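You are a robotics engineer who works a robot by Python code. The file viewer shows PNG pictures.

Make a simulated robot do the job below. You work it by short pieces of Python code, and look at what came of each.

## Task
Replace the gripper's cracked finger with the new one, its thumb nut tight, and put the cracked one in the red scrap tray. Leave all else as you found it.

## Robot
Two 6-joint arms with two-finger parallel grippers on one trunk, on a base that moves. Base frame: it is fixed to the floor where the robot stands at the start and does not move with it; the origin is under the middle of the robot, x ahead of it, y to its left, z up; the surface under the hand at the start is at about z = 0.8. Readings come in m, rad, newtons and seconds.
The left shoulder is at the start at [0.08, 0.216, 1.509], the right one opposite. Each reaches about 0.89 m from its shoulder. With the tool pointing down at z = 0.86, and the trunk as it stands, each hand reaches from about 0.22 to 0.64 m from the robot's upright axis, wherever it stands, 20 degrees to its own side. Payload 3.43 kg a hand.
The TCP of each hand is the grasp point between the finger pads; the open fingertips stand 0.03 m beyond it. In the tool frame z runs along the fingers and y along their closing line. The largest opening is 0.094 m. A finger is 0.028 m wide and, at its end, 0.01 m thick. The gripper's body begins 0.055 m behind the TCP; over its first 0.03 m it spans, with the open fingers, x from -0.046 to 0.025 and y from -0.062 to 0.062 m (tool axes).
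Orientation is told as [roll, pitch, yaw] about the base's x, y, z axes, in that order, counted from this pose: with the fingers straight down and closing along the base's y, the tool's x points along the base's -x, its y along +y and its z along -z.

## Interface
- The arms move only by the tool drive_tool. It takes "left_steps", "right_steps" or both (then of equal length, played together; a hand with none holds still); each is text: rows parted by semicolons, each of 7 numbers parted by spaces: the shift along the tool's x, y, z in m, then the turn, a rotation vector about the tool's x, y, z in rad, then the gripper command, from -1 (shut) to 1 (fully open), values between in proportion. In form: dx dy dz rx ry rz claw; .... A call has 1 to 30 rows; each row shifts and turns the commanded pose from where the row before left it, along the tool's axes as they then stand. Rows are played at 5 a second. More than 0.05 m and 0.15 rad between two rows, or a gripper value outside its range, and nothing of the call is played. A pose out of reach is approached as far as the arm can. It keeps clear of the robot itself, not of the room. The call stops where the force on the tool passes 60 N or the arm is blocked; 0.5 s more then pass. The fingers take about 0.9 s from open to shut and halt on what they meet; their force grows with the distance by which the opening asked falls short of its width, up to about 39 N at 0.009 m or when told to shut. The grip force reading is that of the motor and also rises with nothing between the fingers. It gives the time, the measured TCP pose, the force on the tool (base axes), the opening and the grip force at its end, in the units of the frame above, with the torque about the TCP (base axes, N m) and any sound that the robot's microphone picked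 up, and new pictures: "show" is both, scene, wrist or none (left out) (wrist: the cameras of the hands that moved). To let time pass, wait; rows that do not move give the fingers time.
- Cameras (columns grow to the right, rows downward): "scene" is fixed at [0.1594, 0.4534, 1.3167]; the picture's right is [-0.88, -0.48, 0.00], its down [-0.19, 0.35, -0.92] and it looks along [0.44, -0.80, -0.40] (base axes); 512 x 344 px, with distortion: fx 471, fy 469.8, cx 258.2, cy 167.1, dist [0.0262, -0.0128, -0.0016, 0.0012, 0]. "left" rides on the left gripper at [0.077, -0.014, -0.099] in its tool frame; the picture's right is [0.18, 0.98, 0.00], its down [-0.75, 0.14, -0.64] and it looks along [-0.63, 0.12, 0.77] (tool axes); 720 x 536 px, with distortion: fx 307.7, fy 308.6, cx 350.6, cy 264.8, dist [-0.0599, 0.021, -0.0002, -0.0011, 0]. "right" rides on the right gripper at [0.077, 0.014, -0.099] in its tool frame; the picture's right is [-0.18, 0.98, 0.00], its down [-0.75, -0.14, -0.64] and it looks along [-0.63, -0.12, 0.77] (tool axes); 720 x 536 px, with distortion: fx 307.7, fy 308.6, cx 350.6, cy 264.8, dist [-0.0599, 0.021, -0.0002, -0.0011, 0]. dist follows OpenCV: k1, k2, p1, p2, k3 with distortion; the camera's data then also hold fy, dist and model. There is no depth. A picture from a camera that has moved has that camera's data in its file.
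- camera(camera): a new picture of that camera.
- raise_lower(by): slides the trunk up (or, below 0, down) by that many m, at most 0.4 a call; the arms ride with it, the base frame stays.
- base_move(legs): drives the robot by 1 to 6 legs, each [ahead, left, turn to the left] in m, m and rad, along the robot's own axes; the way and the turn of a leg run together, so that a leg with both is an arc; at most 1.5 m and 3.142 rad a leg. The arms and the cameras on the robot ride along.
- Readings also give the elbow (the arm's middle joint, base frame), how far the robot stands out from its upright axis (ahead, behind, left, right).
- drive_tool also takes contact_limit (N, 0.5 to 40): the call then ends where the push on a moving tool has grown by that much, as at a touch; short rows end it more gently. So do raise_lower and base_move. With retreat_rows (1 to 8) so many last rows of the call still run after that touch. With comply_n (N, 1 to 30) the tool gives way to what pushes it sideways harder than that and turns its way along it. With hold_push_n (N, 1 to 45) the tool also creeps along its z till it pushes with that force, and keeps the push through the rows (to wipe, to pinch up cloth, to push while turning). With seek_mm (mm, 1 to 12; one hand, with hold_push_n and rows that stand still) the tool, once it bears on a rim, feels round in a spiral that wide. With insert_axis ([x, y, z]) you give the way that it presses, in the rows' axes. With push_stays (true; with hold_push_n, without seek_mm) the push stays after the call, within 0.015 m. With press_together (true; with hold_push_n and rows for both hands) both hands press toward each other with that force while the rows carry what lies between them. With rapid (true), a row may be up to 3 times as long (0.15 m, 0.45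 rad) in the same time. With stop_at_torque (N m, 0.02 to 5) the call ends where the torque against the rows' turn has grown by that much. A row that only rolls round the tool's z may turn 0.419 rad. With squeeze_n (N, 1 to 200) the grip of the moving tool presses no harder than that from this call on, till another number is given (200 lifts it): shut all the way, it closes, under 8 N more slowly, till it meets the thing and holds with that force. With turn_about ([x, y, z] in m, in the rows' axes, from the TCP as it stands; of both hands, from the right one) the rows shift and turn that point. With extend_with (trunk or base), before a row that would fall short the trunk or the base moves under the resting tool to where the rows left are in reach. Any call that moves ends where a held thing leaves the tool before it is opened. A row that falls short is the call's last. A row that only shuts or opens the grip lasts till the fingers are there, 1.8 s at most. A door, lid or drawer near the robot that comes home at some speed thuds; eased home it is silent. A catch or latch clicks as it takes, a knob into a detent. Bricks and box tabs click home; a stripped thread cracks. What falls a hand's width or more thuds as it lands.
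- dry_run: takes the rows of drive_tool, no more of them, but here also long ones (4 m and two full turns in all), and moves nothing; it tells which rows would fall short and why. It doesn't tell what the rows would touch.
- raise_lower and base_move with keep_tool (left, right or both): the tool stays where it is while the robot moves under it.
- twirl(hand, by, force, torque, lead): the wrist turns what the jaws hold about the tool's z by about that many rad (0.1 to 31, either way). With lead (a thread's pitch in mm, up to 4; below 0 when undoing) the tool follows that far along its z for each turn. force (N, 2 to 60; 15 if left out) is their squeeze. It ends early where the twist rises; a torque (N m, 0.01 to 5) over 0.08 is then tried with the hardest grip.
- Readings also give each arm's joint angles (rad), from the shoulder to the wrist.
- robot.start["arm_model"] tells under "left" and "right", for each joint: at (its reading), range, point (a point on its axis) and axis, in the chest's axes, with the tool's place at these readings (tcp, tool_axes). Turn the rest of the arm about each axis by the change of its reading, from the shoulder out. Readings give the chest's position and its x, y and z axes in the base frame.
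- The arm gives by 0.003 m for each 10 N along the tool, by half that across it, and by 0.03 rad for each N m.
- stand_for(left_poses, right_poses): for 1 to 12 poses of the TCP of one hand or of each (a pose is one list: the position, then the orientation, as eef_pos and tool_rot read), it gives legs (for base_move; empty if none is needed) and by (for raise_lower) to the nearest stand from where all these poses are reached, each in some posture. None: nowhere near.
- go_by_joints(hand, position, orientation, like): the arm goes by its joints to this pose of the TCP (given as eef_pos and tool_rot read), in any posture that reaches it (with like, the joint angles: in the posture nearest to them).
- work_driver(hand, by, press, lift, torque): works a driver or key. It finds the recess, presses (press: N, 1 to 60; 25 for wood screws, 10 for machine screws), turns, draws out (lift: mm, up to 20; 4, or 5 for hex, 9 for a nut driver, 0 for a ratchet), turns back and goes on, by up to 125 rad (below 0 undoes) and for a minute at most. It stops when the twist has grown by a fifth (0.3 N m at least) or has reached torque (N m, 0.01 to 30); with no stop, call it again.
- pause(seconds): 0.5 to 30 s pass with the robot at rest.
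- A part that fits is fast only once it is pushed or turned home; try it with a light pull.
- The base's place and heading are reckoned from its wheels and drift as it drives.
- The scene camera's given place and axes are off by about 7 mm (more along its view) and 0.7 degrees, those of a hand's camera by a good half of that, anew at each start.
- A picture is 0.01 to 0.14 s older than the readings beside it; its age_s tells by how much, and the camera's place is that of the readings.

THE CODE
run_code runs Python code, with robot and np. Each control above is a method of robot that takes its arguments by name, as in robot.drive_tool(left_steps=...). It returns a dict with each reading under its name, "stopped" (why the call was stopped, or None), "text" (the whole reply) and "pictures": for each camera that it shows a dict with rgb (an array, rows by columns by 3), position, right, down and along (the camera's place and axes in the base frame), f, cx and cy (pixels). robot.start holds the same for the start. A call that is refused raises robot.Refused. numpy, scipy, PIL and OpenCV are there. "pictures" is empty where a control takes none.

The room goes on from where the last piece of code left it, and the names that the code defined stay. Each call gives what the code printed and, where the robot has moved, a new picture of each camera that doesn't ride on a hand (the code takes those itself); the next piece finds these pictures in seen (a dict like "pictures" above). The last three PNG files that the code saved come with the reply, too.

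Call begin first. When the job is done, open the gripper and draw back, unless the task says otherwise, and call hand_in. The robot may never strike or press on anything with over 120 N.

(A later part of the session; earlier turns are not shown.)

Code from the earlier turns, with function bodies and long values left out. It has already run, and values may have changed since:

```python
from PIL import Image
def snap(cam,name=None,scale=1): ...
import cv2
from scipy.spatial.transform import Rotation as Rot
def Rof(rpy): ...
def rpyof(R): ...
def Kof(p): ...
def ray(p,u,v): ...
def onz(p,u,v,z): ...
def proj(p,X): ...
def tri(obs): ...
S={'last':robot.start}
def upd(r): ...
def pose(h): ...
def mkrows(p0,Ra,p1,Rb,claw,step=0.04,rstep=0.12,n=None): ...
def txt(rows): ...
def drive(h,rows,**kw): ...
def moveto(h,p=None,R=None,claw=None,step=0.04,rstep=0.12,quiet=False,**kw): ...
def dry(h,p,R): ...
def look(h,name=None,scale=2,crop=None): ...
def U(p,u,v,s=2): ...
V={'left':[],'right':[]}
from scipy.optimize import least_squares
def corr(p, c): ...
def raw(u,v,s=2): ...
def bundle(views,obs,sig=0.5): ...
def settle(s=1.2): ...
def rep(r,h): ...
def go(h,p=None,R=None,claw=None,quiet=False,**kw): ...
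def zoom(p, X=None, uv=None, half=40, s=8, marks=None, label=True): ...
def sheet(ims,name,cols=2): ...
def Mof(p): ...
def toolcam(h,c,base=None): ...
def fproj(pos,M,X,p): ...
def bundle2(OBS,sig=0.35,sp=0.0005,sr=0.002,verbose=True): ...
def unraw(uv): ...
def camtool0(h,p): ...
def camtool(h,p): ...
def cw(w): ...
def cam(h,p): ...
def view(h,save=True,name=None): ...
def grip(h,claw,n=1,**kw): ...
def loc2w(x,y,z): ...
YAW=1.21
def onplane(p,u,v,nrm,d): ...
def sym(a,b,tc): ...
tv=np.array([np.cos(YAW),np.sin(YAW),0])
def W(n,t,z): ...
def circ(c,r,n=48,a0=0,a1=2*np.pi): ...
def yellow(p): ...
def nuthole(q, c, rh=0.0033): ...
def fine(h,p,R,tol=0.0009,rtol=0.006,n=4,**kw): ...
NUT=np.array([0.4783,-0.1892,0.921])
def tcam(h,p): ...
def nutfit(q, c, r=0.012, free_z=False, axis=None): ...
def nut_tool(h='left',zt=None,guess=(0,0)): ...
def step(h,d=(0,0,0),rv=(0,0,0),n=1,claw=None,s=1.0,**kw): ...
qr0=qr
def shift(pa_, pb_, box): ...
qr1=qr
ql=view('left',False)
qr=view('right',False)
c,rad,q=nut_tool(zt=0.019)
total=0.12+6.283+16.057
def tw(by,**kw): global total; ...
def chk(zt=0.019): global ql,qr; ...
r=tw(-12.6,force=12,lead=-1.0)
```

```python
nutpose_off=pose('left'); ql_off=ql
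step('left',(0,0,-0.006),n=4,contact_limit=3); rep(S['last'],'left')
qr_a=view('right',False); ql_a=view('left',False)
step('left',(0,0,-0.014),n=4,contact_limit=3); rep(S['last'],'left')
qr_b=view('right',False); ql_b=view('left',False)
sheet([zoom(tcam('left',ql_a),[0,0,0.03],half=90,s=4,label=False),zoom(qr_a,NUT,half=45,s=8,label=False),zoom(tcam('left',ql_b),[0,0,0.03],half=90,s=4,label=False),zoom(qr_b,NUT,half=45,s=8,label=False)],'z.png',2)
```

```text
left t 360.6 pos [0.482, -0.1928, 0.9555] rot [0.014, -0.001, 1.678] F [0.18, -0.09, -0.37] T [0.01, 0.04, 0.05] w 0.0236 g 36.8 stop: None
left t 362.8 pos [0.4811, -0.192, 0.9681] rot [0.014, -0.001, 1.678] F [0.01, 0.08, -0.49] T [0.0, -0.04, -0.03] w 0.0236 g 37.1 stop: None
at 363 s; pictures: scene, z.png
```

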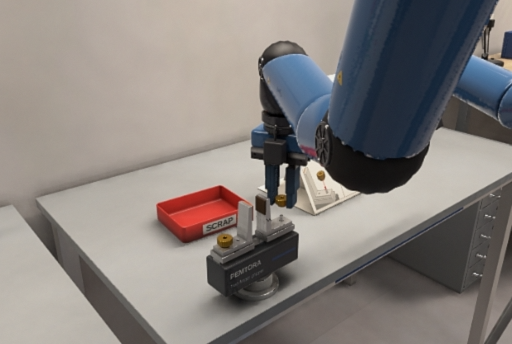

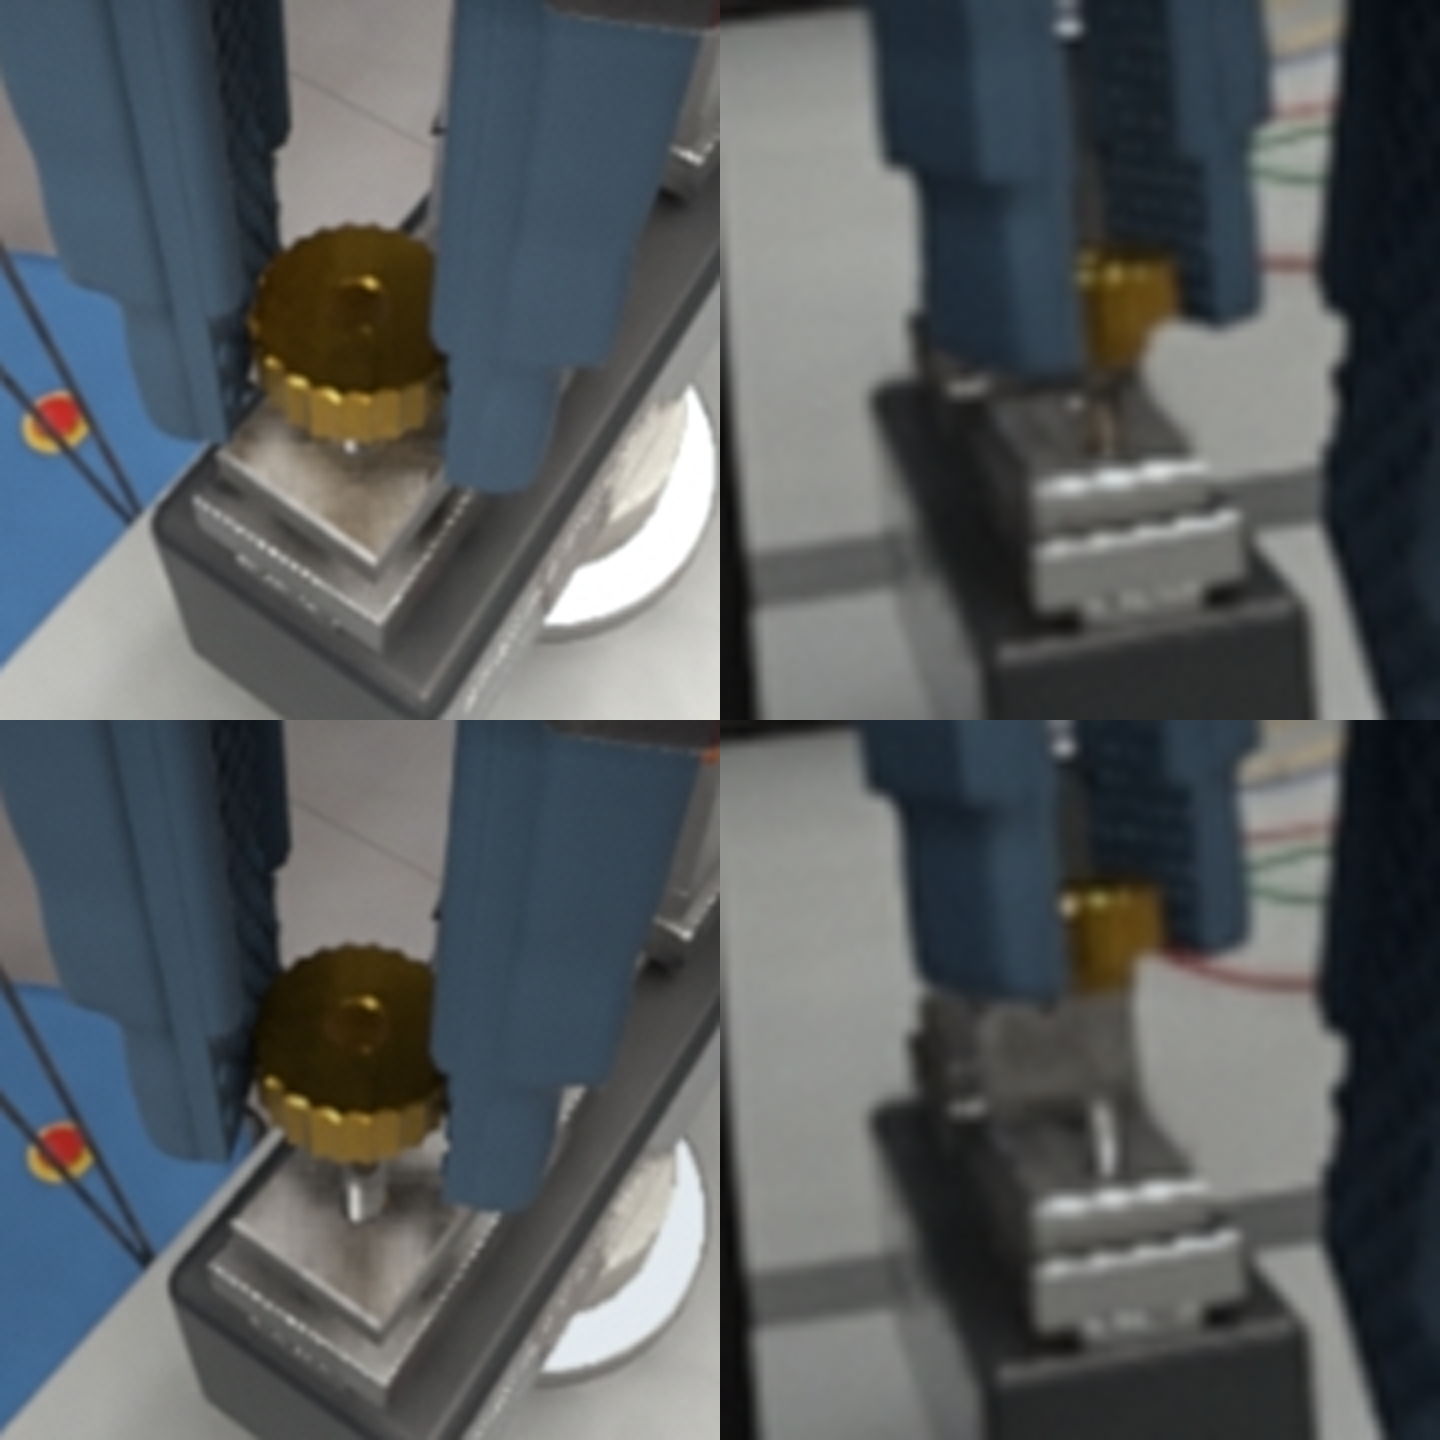

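```python
step('left',(0,0,-0.07),n=3); rep(S['last'],'left')
go('left',W(0.58,0.20,1.06),Rof([0,0,0.3]))
go('left',W(0.66,0.36,1.17),Rof([0,-0.6,-0.2]))
go('right',W(0.50,-0.16,1.03),Rof([0,-0.3,YAW]),quiet=True)
go('right',W(0.517,0.02,1.03),Rof([0,0,YAW]),claw=cw(0.045))
RV=[view('right')]
```

```text
left t 364.8 pos [0.4813, -0.1936, 1.0393] rot [0.014, -0.001, 1.678] F [-0.18, 0.08, -0.37] T [0.01, -0.02, 0.01] w 0.0236 g 36.8 stop: None
left t 368.9 pos [0.6132, -0.0168, 1.0608] rot [0.001, 0.002, 0.304] F [0.07, 0.02, -0.5] T [0.02, -0.01, -0.01] w 0.0236 g 37.0 stop: None
left t 372.0 pos [0.7454, 0.104, 1.1694] rot [0.002, -0.601, -0.203] F [-0.06, -0.04, -0.59] T [0.01, 0.02, -0.01] w 0.0236 g 37.2 stop: None
right t 377.6 pos [0.4915, -0.1624, 1.0284] rot [0.001, 0.004, 1.218] F [0.29, 0.01, 0.14] T [0.0, 0.0, 0.0] w 0.0452 g 0.0 stop: None
at 378 s; pictures: scene, right24.png
```

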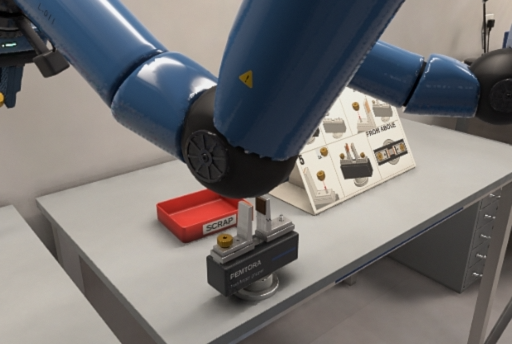

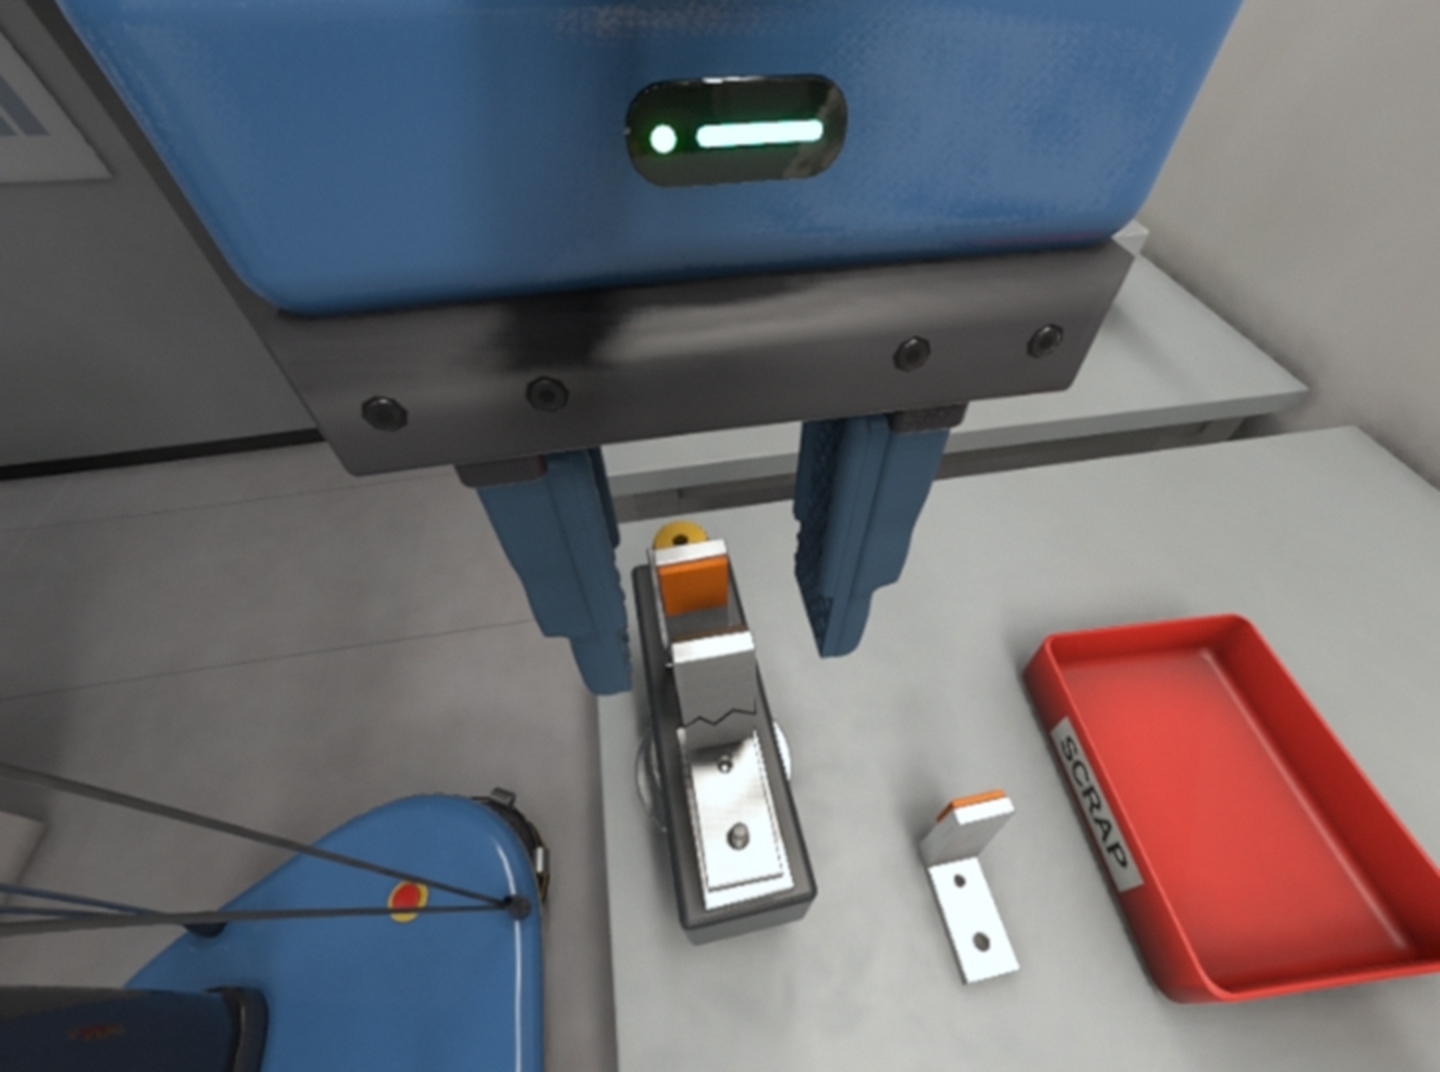

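```python
go('right',W(0.518,0.032,1.005),Rof([0,0,YAW]))
q=view('right',False); RV.append(q)
def fmodel(hole,yaw):
    d=np.array([np.cos(yaw),np.sin(yaw),0]); e=np.array([-d[1],d[0],0]); z=np.array([0,0,1.]); hole=np.array(hole)
    P=lambda a,b,c: hole+a*d+b*e+c*z
    w=0.013
    return [[P(.0343,w,0),P(-.0136,w,0),P(-.0136,-w,0),P(.0343,-w,0),P(.0343,w,0),P(.0388,w,.06),P(.0388,-w,.06),P(.0343,-w,0)],circ(hole,0.0036),circ(P(.026,0,0),0.0025)]
h0=np.array([0.4805,-0.1915,0.906])
sheet([zoom(q,h0+0.02*tv+[0,0,0.02],half=90,s=8,marks=fmodel(h0,YAW))],'z.png',1)
```

```text
right t 379.6 pos [0.4962, -0.1544, 1.0054] rot [0.001, 0.006, 1.209] F [-0.09, 0.15, 0.03] T [0.03, -0.02, 0.01] w 0.0452 g 0.1 stop: None
at 380 s; pictures: scene, z.png
```

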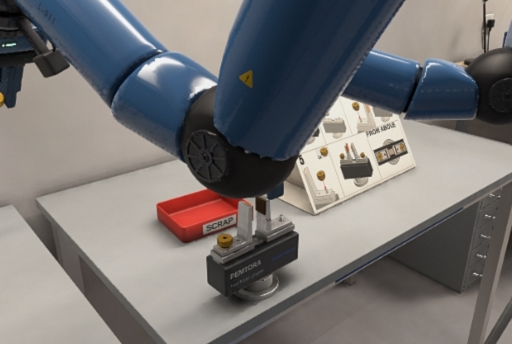

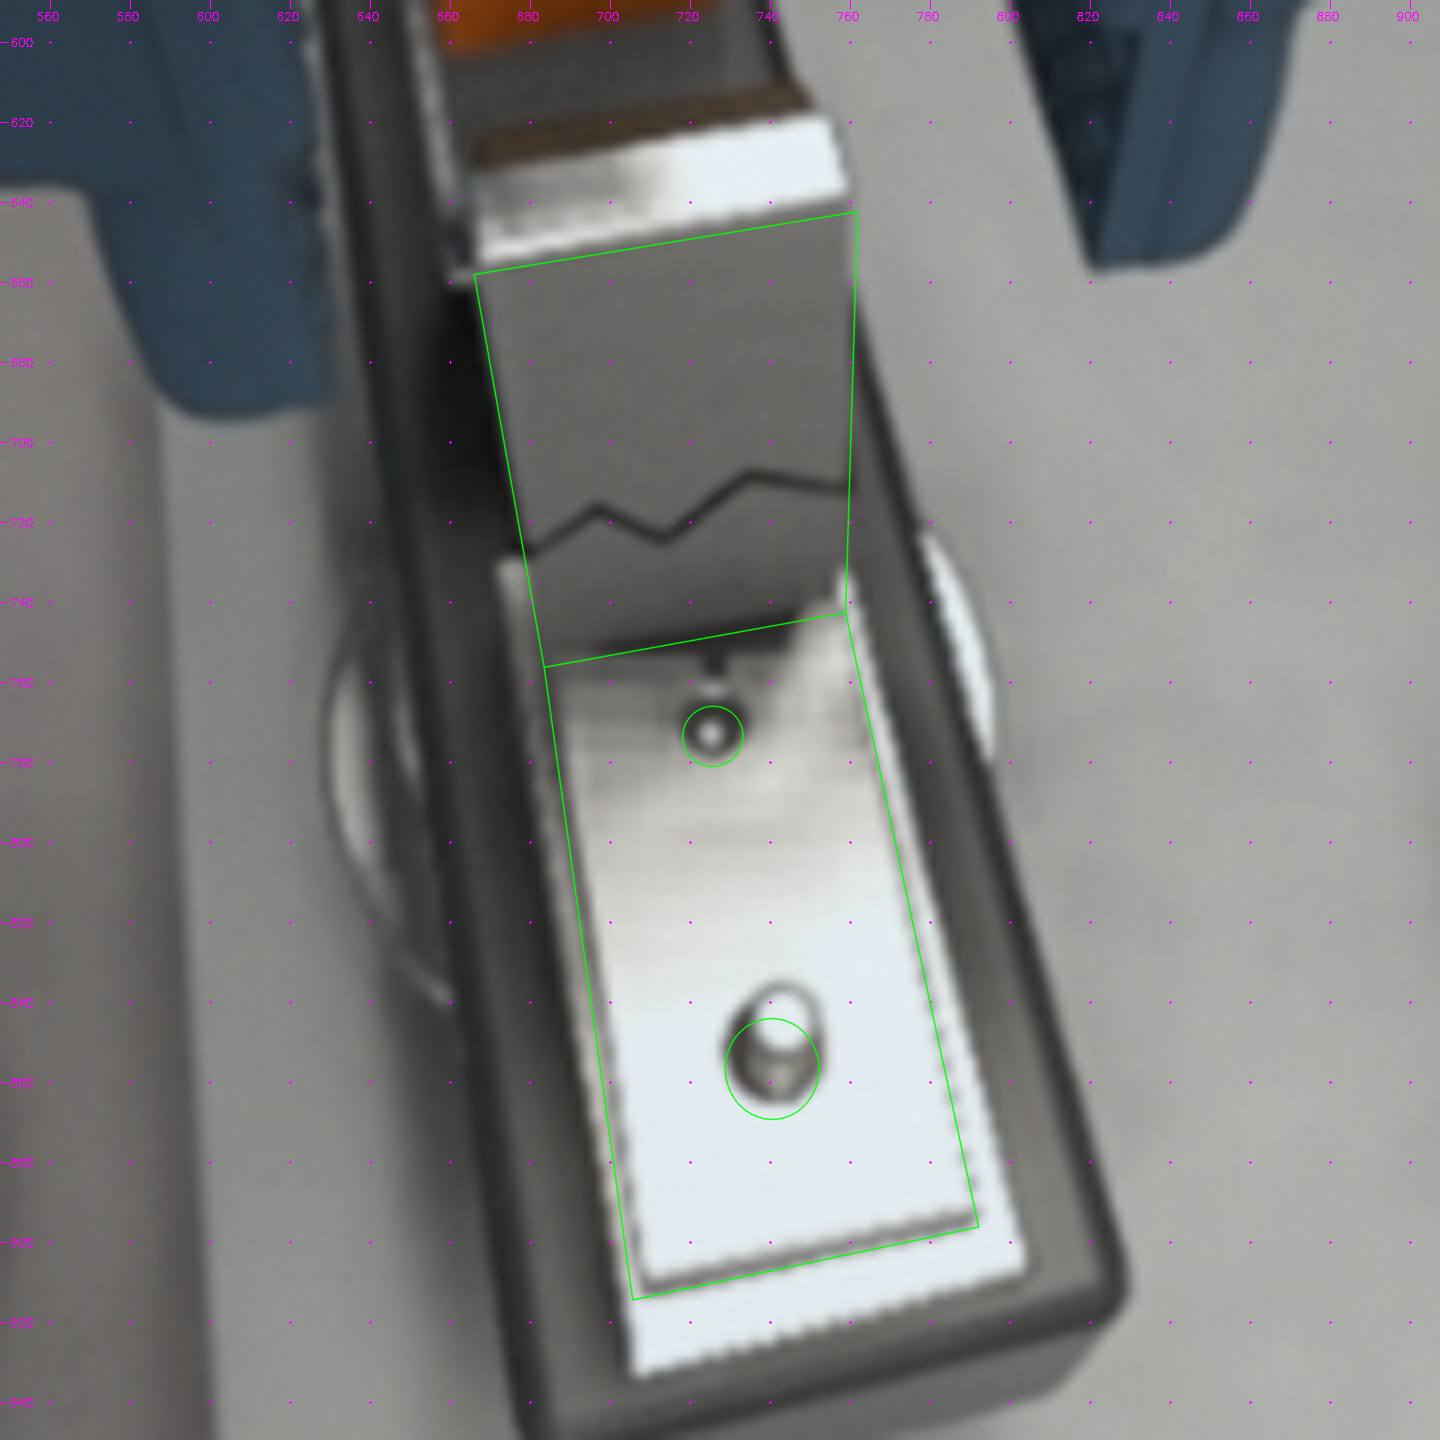

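```python
FM=dict(h=(0,0,0),p=(.026,0,0),e1=(-.0135,.013,0),e2=(-.0135,-.013,0),r1=(.0343,.013,0),r2=(.0343,-.013,0),t1=(.039,.013,.06),t2=(.039,-.013,.06))
def ffit(q,picks,x0,zfix=None):
    def f(x):
        Rz=Rot.from_euler('z',x[3]).as_matrix(); X=np.array([x[:3]+Rz@FM[k] for k in picks])
        return np.r_[(proj(q,X)-np.array([raw(*v) for v in picks.values()])).ravel()/0.4,(x[2]-(x0[2] if zfix is None else zfix))/(0.01 if zfix is None else 0.0007)]
    s=least_squares(f,x0,x_scale=1e-3); print('fit',s.x,np.round(s.fun*.4,1)); return s.x
pk=dict(e1=(708.5,910.5),e2=(792,892.5),h=(741,853.5),p=(725.5,772.5),t1=(667.5,655.5),t2=(760.5,638))
x=ffit(q,pk,[*h0,YAW]); x=ffit(q,pk,[*h0,YAW],0.906)
holeC=x[:3]; yawC=x[3]; dC=np.array([np.cos(yawC),np.sin(yawC),0])
g=holeC+0.041*dC+[0,0,0.044]; print(g)
go('right',g+[0,0,0.025],Rof([0,0,yawC]),contact_limit=4)
step('right',(0,0,0.025),n=5,contact_limit=4); rep(S['last'],'right')
q=view('right',False)
sheet([zoom(q,uv=(730,690),half=120,s=6,marks=fmodel(holeC,yawC))],'z.png',1)
```

```text
fit [ 0.4813 -0.1908  0.9055  1.2189] [ 0.6 -0.2 -0.5  0.3 -0.2  0.  -0.2  0.7  0.6 -0.  -0.4 -0.6 -0. ]
fit [ 0.4812 -0.1908  0.9057  1.2189] [ 0.7 -0.2 -0.6  0.3 -0.2 -0.  -0.2  0.7  0.7  0.  -0.4 -0.6 -0.2]
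[ 0.4954 -0.1523  0.9497]
right t 382.5 pos [0.4949, -0.1525, 0.9749] rot [0.004, -0.008, 1.218] F [-0.12, 0.1, 0.02] T [0.02, 0.02, -0.02] w 0.0452 g 0.1 stop: None
right t 384.9 pos [0.4951, -0.1523, 0.9483] rot [0.005, -0.008, 1.219] F [-0.15, -0.15, 0.1] T [0.05, 0.01, 0.02] w 0.0452 g 0.0 stop: None
at 385 s; pictures: scene, z.png
```

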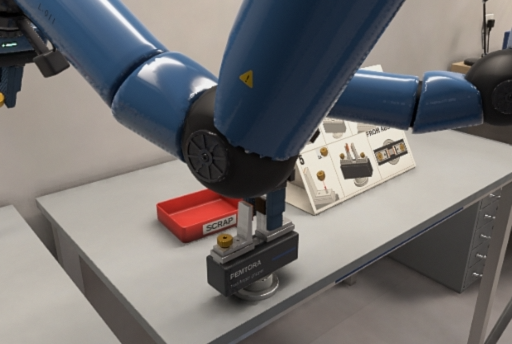

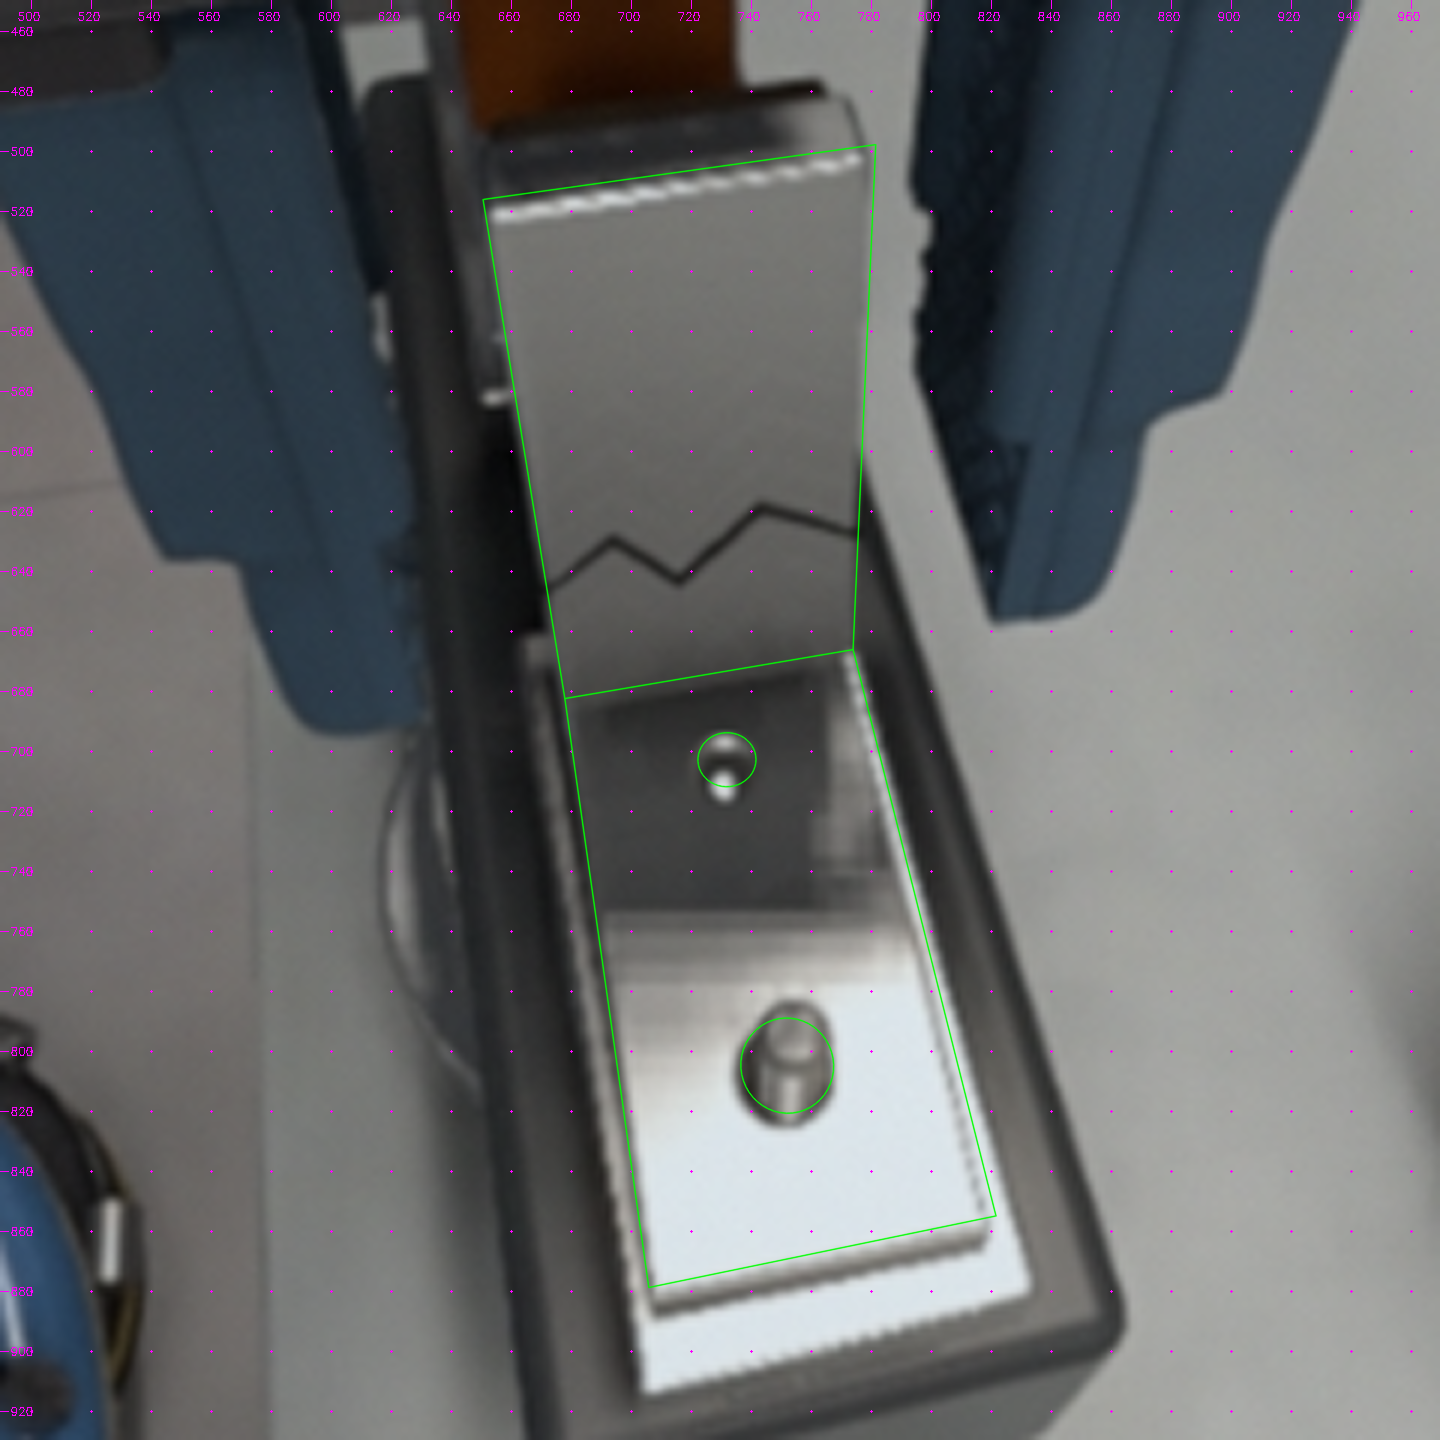

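```python
step('right',(0,-0.0005,0),rv=(0.003,0.006,0))
grip('right',cw(0.032))
grip('right',-1,squeeze_n=12)
grip('right',-1,squeeze_n=200)
seat=pose('right'); qC=[view('right',False)]
for i in range(3):
    r=step('right',(0,0,-0.004),n=4,contact_limit=4); rep(r,'right'); qC.append(view('right',False))
sheet([zoom(x,uv=(745,780),half=80,s=4,label=False) for x in qC],'z.png',2)
```

```text
right t 388.0 pos [0.4951, -0.1511, 0.9507] rot [-0.001, 0.0, 1.218] F [0.09, -0.08, -0.16] T [0.01, 0.03, -0.03] w 0.0323 g 0.0 stop: None
right t 390.0 pos [0.4948, -0.1514, 0.9512] rot [0.0, 0.001, 1.219] F [-1.22, -0.72, 0.46] T [-0.01, 0.04, -0.04] w 0.0257 g 9.0 stop: None
right t 391.5 pos [0.4948, -0.1514, 0.9512] rot [0.0, 0.001, 1.219] F [-0.83, -0.05, 1.03] T [-0.01, 0.06, -0.03] w 0.0254 g 37.3 stop: None
right t 393.6 pos [0.4952, -0.1517, 0.9535] rot [0.002, 0.001, 1.219] F [-1.27, 0.23, -0.85] T [0.01, 0.03, -0.03] w 0.0254 g 37.4 stop: None
right t 395.8 pos [0.4959, -0.1525, 0.9596] rot [0.0, 0.001, 1.219] F [-0.08, -0.21, -0.58] T [0.03, 0.0, 0.04] w 0.0254 g 37.4 stop: None
right t 397.8 pos [0.4954, -0.1521, 0.9615] rot [0.0, 0.001, 1.219] F [-0.01, 0.01, -0.43] T [0.01, 0.0, 0.0] w 0.0254 g 37.0 stop: None
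at 398 s; pictures: scene, z.png
```

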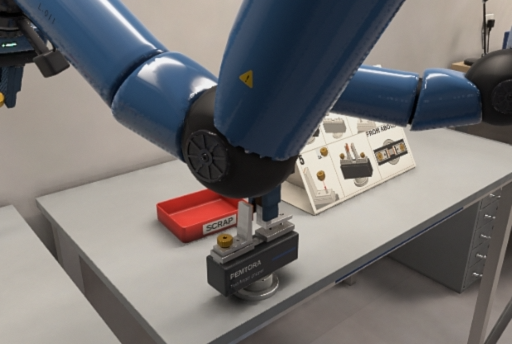

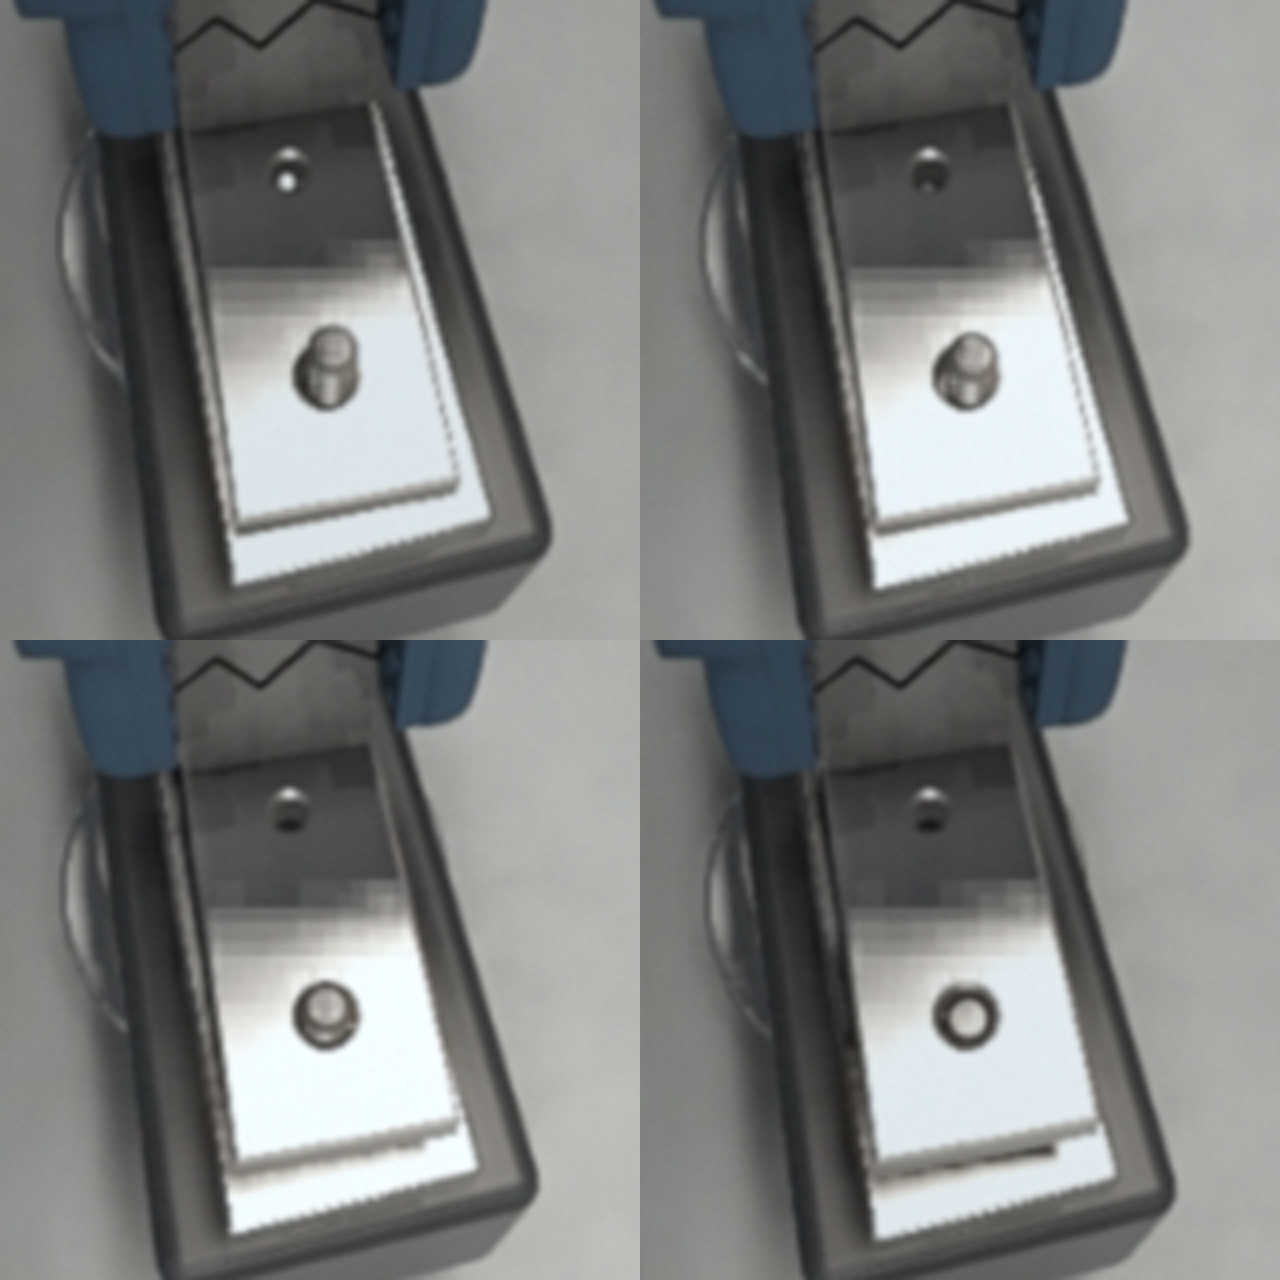

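```python
for i in range(4):
    r=step('right',(0,0,-0.004),n=4,contact_limit=4); rep(r,'right'); qC.append(view('right',False))
sheet([zoom(x,uv=(745,780),half=80,s=4,label=False) for x in qC[4:]],'z.png',2)
```

```text
right t 399.9 pos [0.4975, -0.1508, 0.9672] rot [0.0, 0.001, 1.219] F [-0.15, 0.08, -0.81] T [0.02, -0.03, 0.02] w 0.0254 g 36.6 stop: None
right t 402.0 pos [0.4951, -0.1536, 0.9699] rot [0.0, 0.001, 1.219] F [0.35, -0.24, -0.78] T [0.0, 0.01, 0.03] w 0.0254 g 37.4 stop: None
right t 404.1 pos [0.4956, -0.1523, 0.9745] rot [0.0, 0.001, 1.219] F [-0.14, -0.09, -0.42] T [0.02, 0.0, 0.01] w 0.0254 g 37.1 stop: None
right t 406.1 pos [0.496, -0.1517, 0.9779] rot [0.0, 0.001, 1.219] F [0.27, 0.0, -0.6] T [0.03, 0.0, -0.02] w 0.0254 g 37.5 stop: None
at 406 s; pictures: scene, z.png
```

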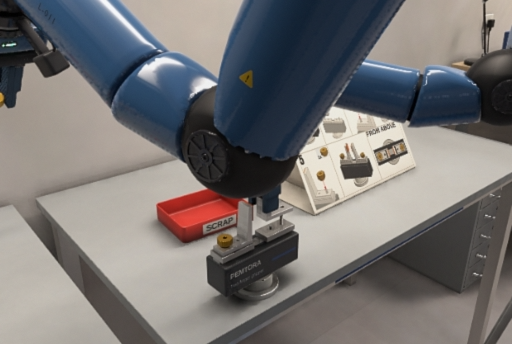

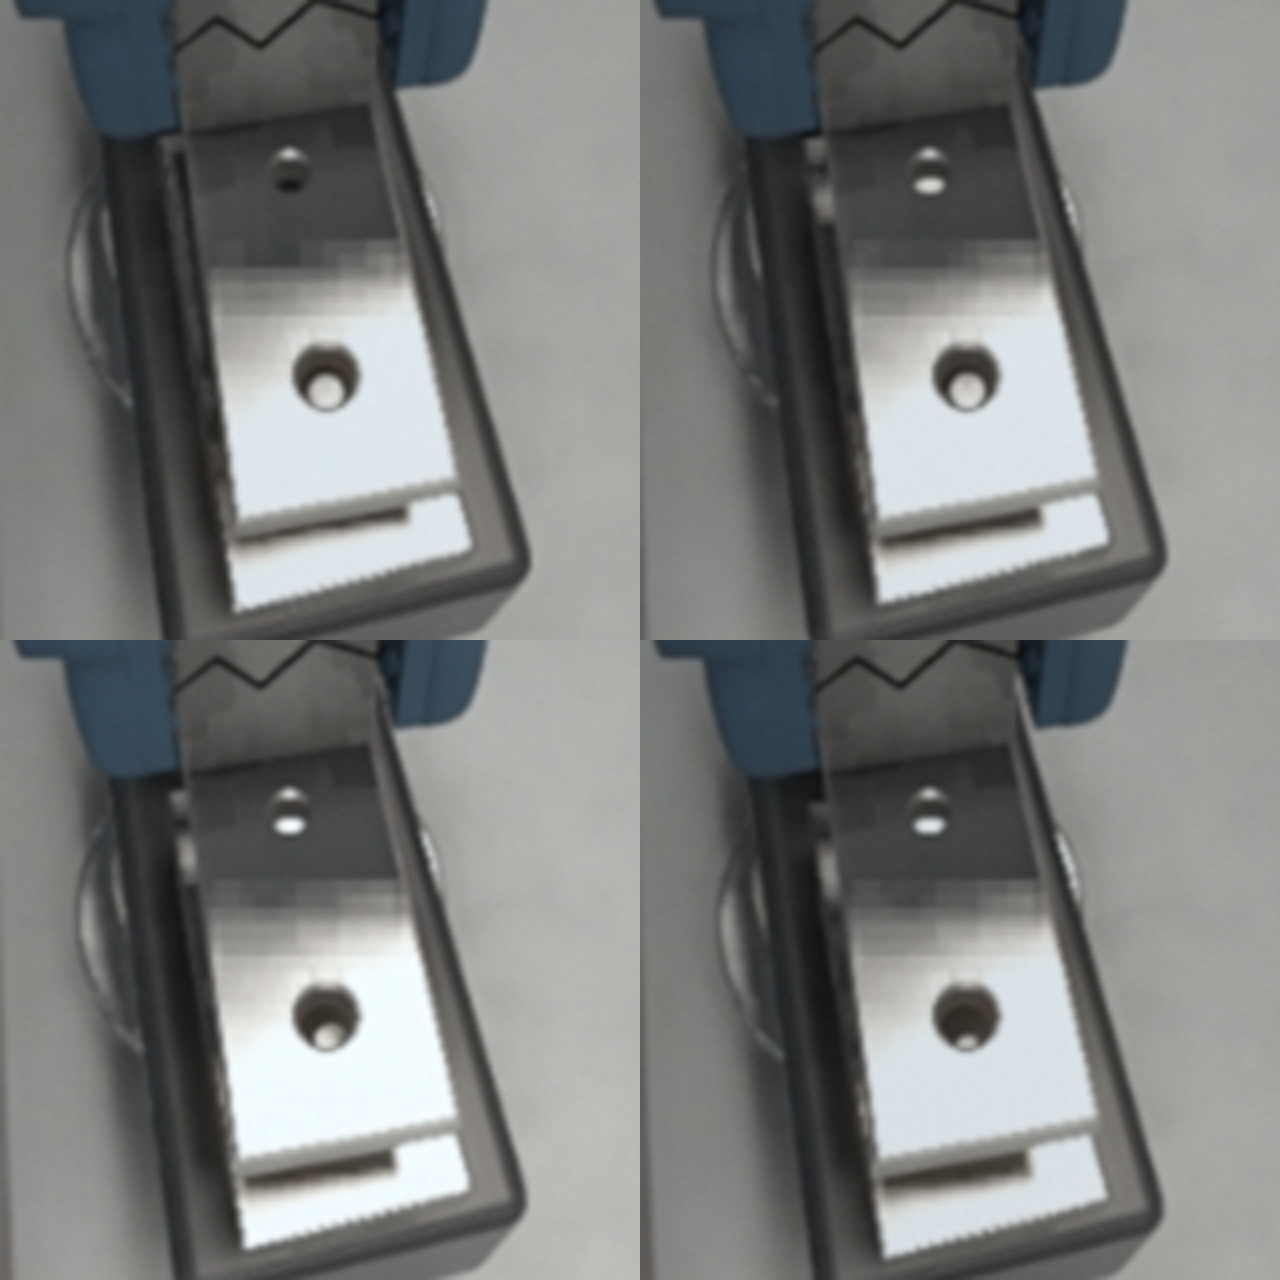

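```python
step('right',(0,0,-0.07),n=3); 
go('right',W(0.64,0.0,1.08),Rof([0,0,1.15]))
r=upd(robot.base_move(legs=[[0.06,0,0]])); r=settle(); rep(r,'right'); print(r['robot x, y, heading'])
go('right',W(0.755,0.0,1.08),Rof([0,0,1.15]))
print(S['last']['right_elbow'],S['last']['left_elbow'],S['last']['left_eef_pos'])
q=view('right'); ql=view('left')
```

```text
right t 410.7 pos [0.5957, -0.2259, 1.0801] rot [-0.003, 0.001, 1.146] F [0.05, 0.03, -0.74] T [-0.03, 0.01, -0.04] w 0.0254 g 37.3 stop: None
right t 413.8 pos [0.6515, -0.246, 1.0811] rot [-0.002, -0.001, 1.145] F [-0.14, -0.07, -0.61] T [0.04, -0.02, 0.0] w 0.0254 g 36.8 stop: None
[0.0977, -0.046, -0.328]
right t 416.5 pos [0.7067, -0.2664, 1.0794] rot [-0.002, -0.001, 1.145] F [0.12, 0.03, -0.86] T [0.01, 0.02, 0.0] w 0.0254 g 37.3 stop: None
[0.3873, -0.2709, 1.2774] [0.4113, 0.123, 1.1822] [0.8028, 0.083, 1.169]
at 417 s; pictures: scene, right35.png, left19.png
```

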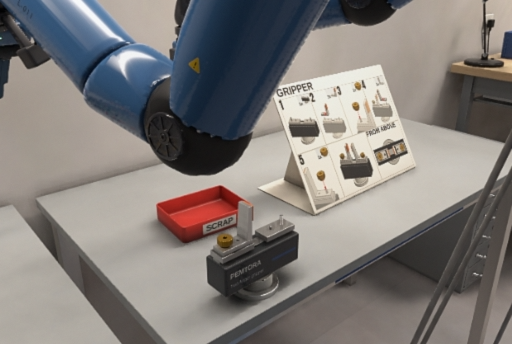

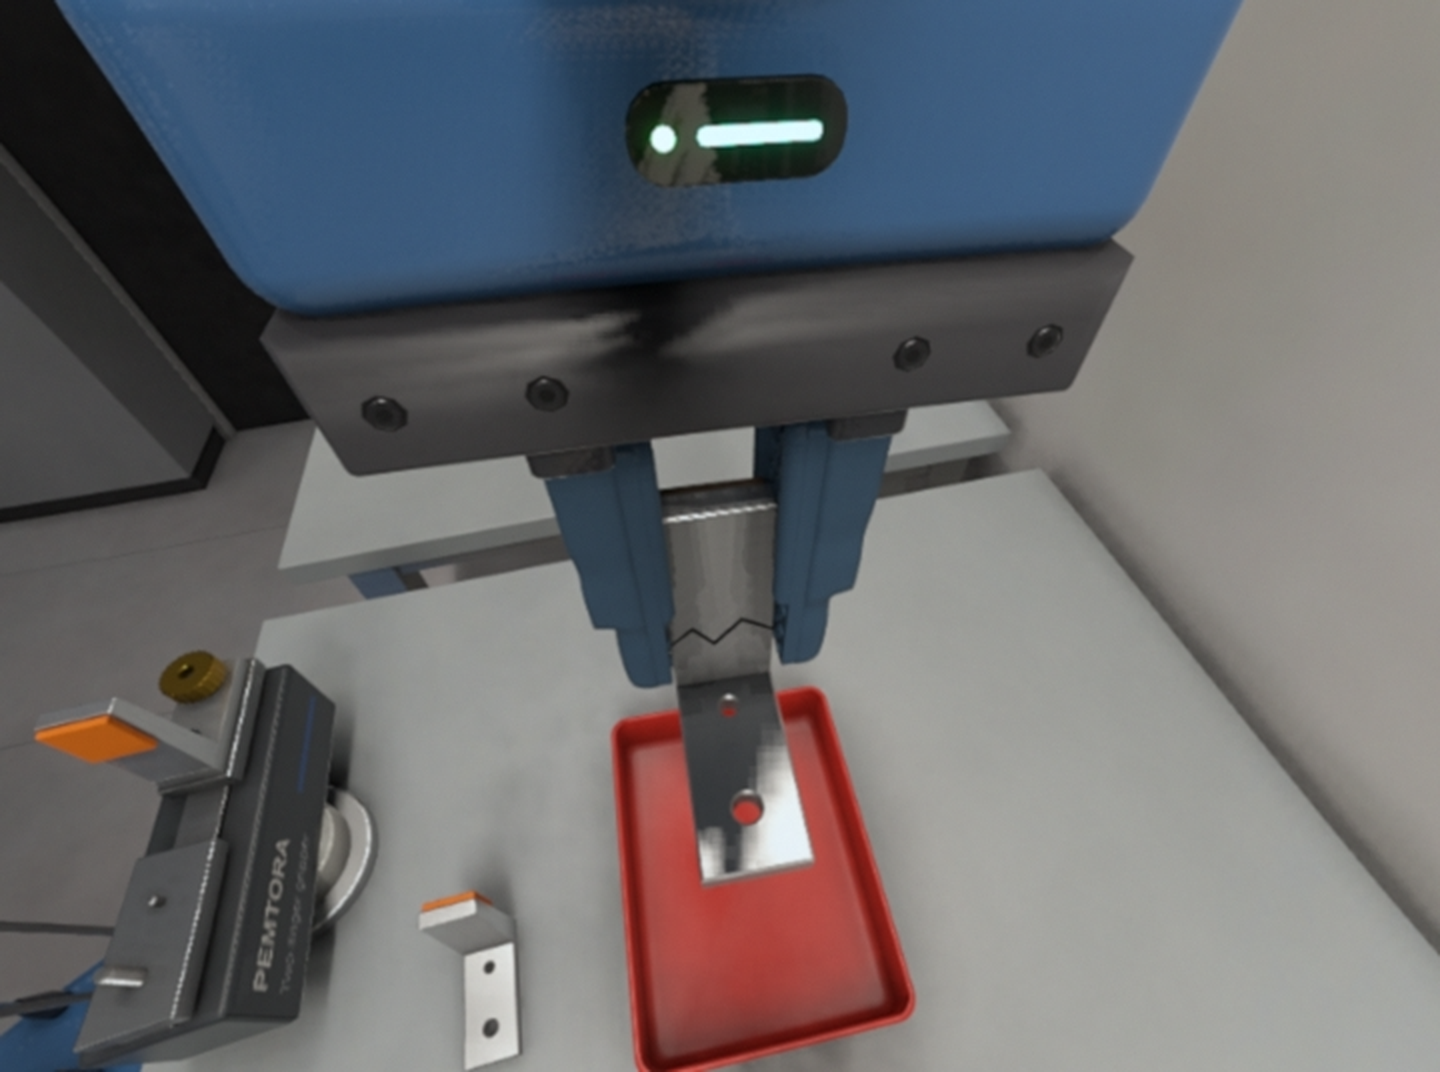

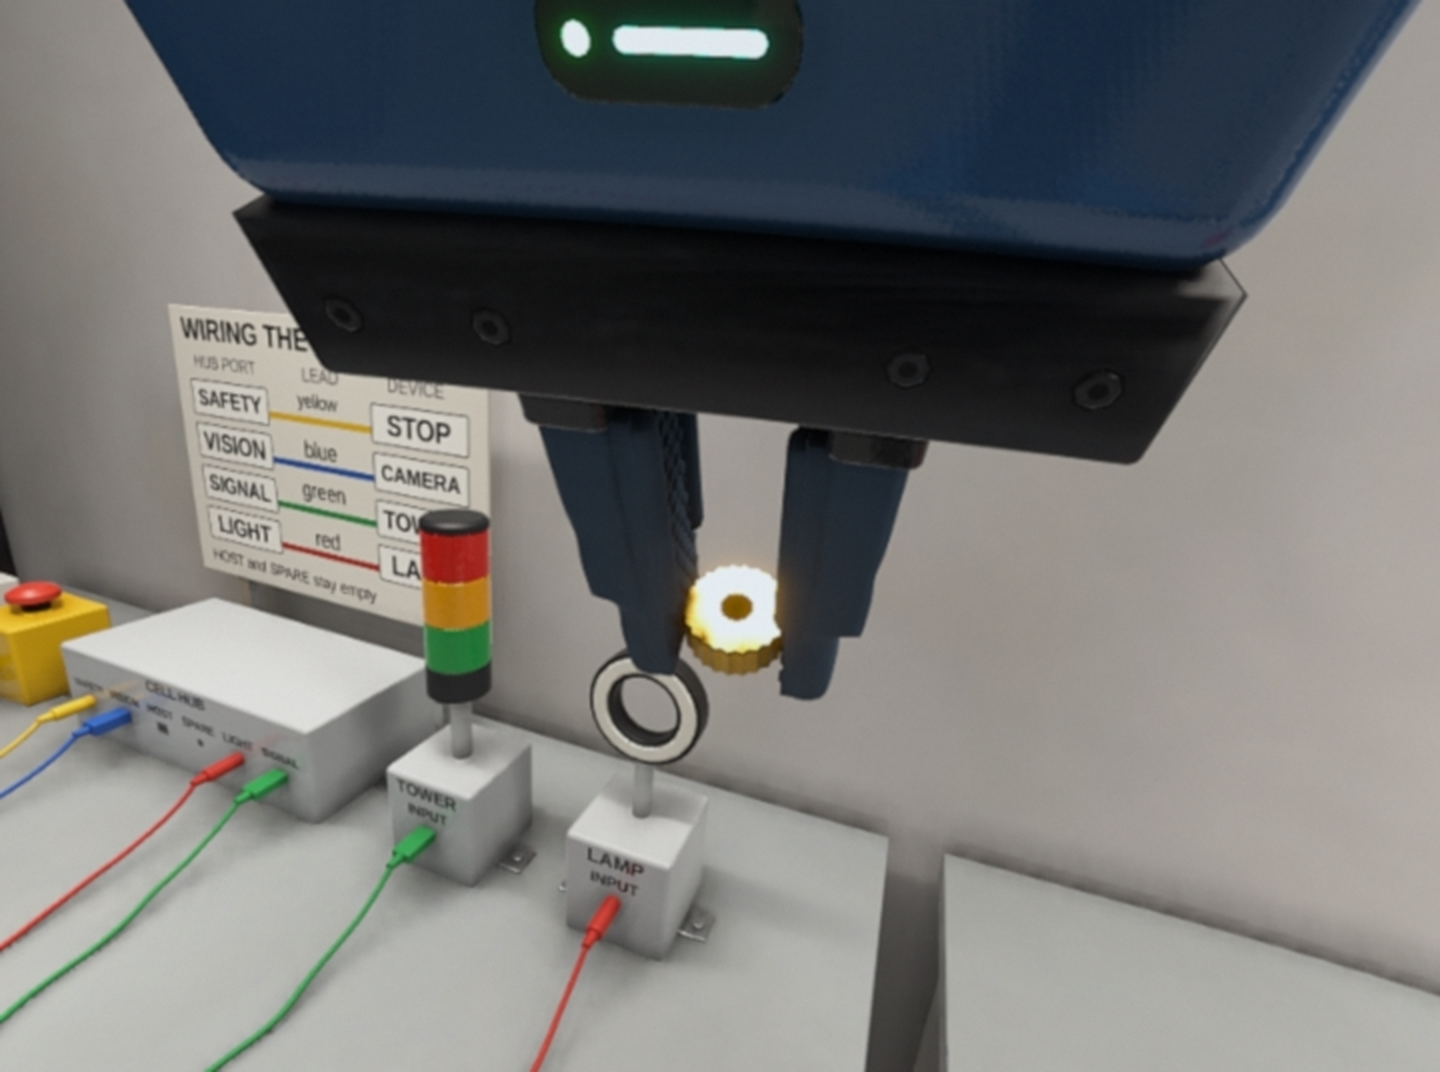

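```python
cs=np.array([onz(*U(q,*uv),0.833) for uv in ((611,722),(823,686),(916,1015),(637,1078))]); print(cs,cs.mean(0))
tc_=cs.mean(0); tg=tc_+0.022*np.array([np.cos(1.15),np.sin(1.15),0]); print(tg)
go('right',[tg[0],tg[1],1.08],Rof([0,0,1.15]))
r=upd(robot.raise_lower(by=-0.17)); r=settle(); rep(r,'right'); print(r['right_elbow'],r['left_elbow'],r['left_eef_pos'])
r=upd(robot.raise_lower(by=-0.04,contact_limit=5)); r=settle(); rep(r,'right')
dry('right',[tg[0],tg[1],0.848],Rof([0,0,1.15]))
q=view('right')
```

```text
[[ 0.6879 -0.1708  0.833 ]
 [ 0.8076 -0.2253  0.833 ]
 [ 0.7356 -0.3785  0.833 ]
 [ 0.619  -0.3242  0.833 ]] [ 0.7125 -0.2747  0.833 ]
[ 0.7215 -0.2546  0.833 ]
right t 419.1 pos [0.7194, -0.254, 1.0805] rot [0.002, 0.002, 1.154] F [0.13, -0.09, -0.85] T [0.03, 0.0, 0.0] w 0.0254 g 37.0 stop: None
right t 423.0 pos [0.7201, -0.2543, 0.9098] rot [0.002, 0.002, 1.154] F [-0.26, 0.21, -0.86] T [-0.01, -0.01, -0.01] w 0.0254 g 37.1 stop: None
[0.4013, -0.2648, 1.1297] [0.4123, 0.121, 1.01] [0.8011, 0.084, 1.0007]
right t 427.4 pos [0.7207, -0.2541, 0.8697] rot [0.002, 0.002, 1.154] F [-0.23, 0.21, -0.89] T [0.01, -0.01, 0.03] w 0.0254 g 37.8 stop: None
every row is in reach
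at 427 s; pictures: scene, right36.png
```

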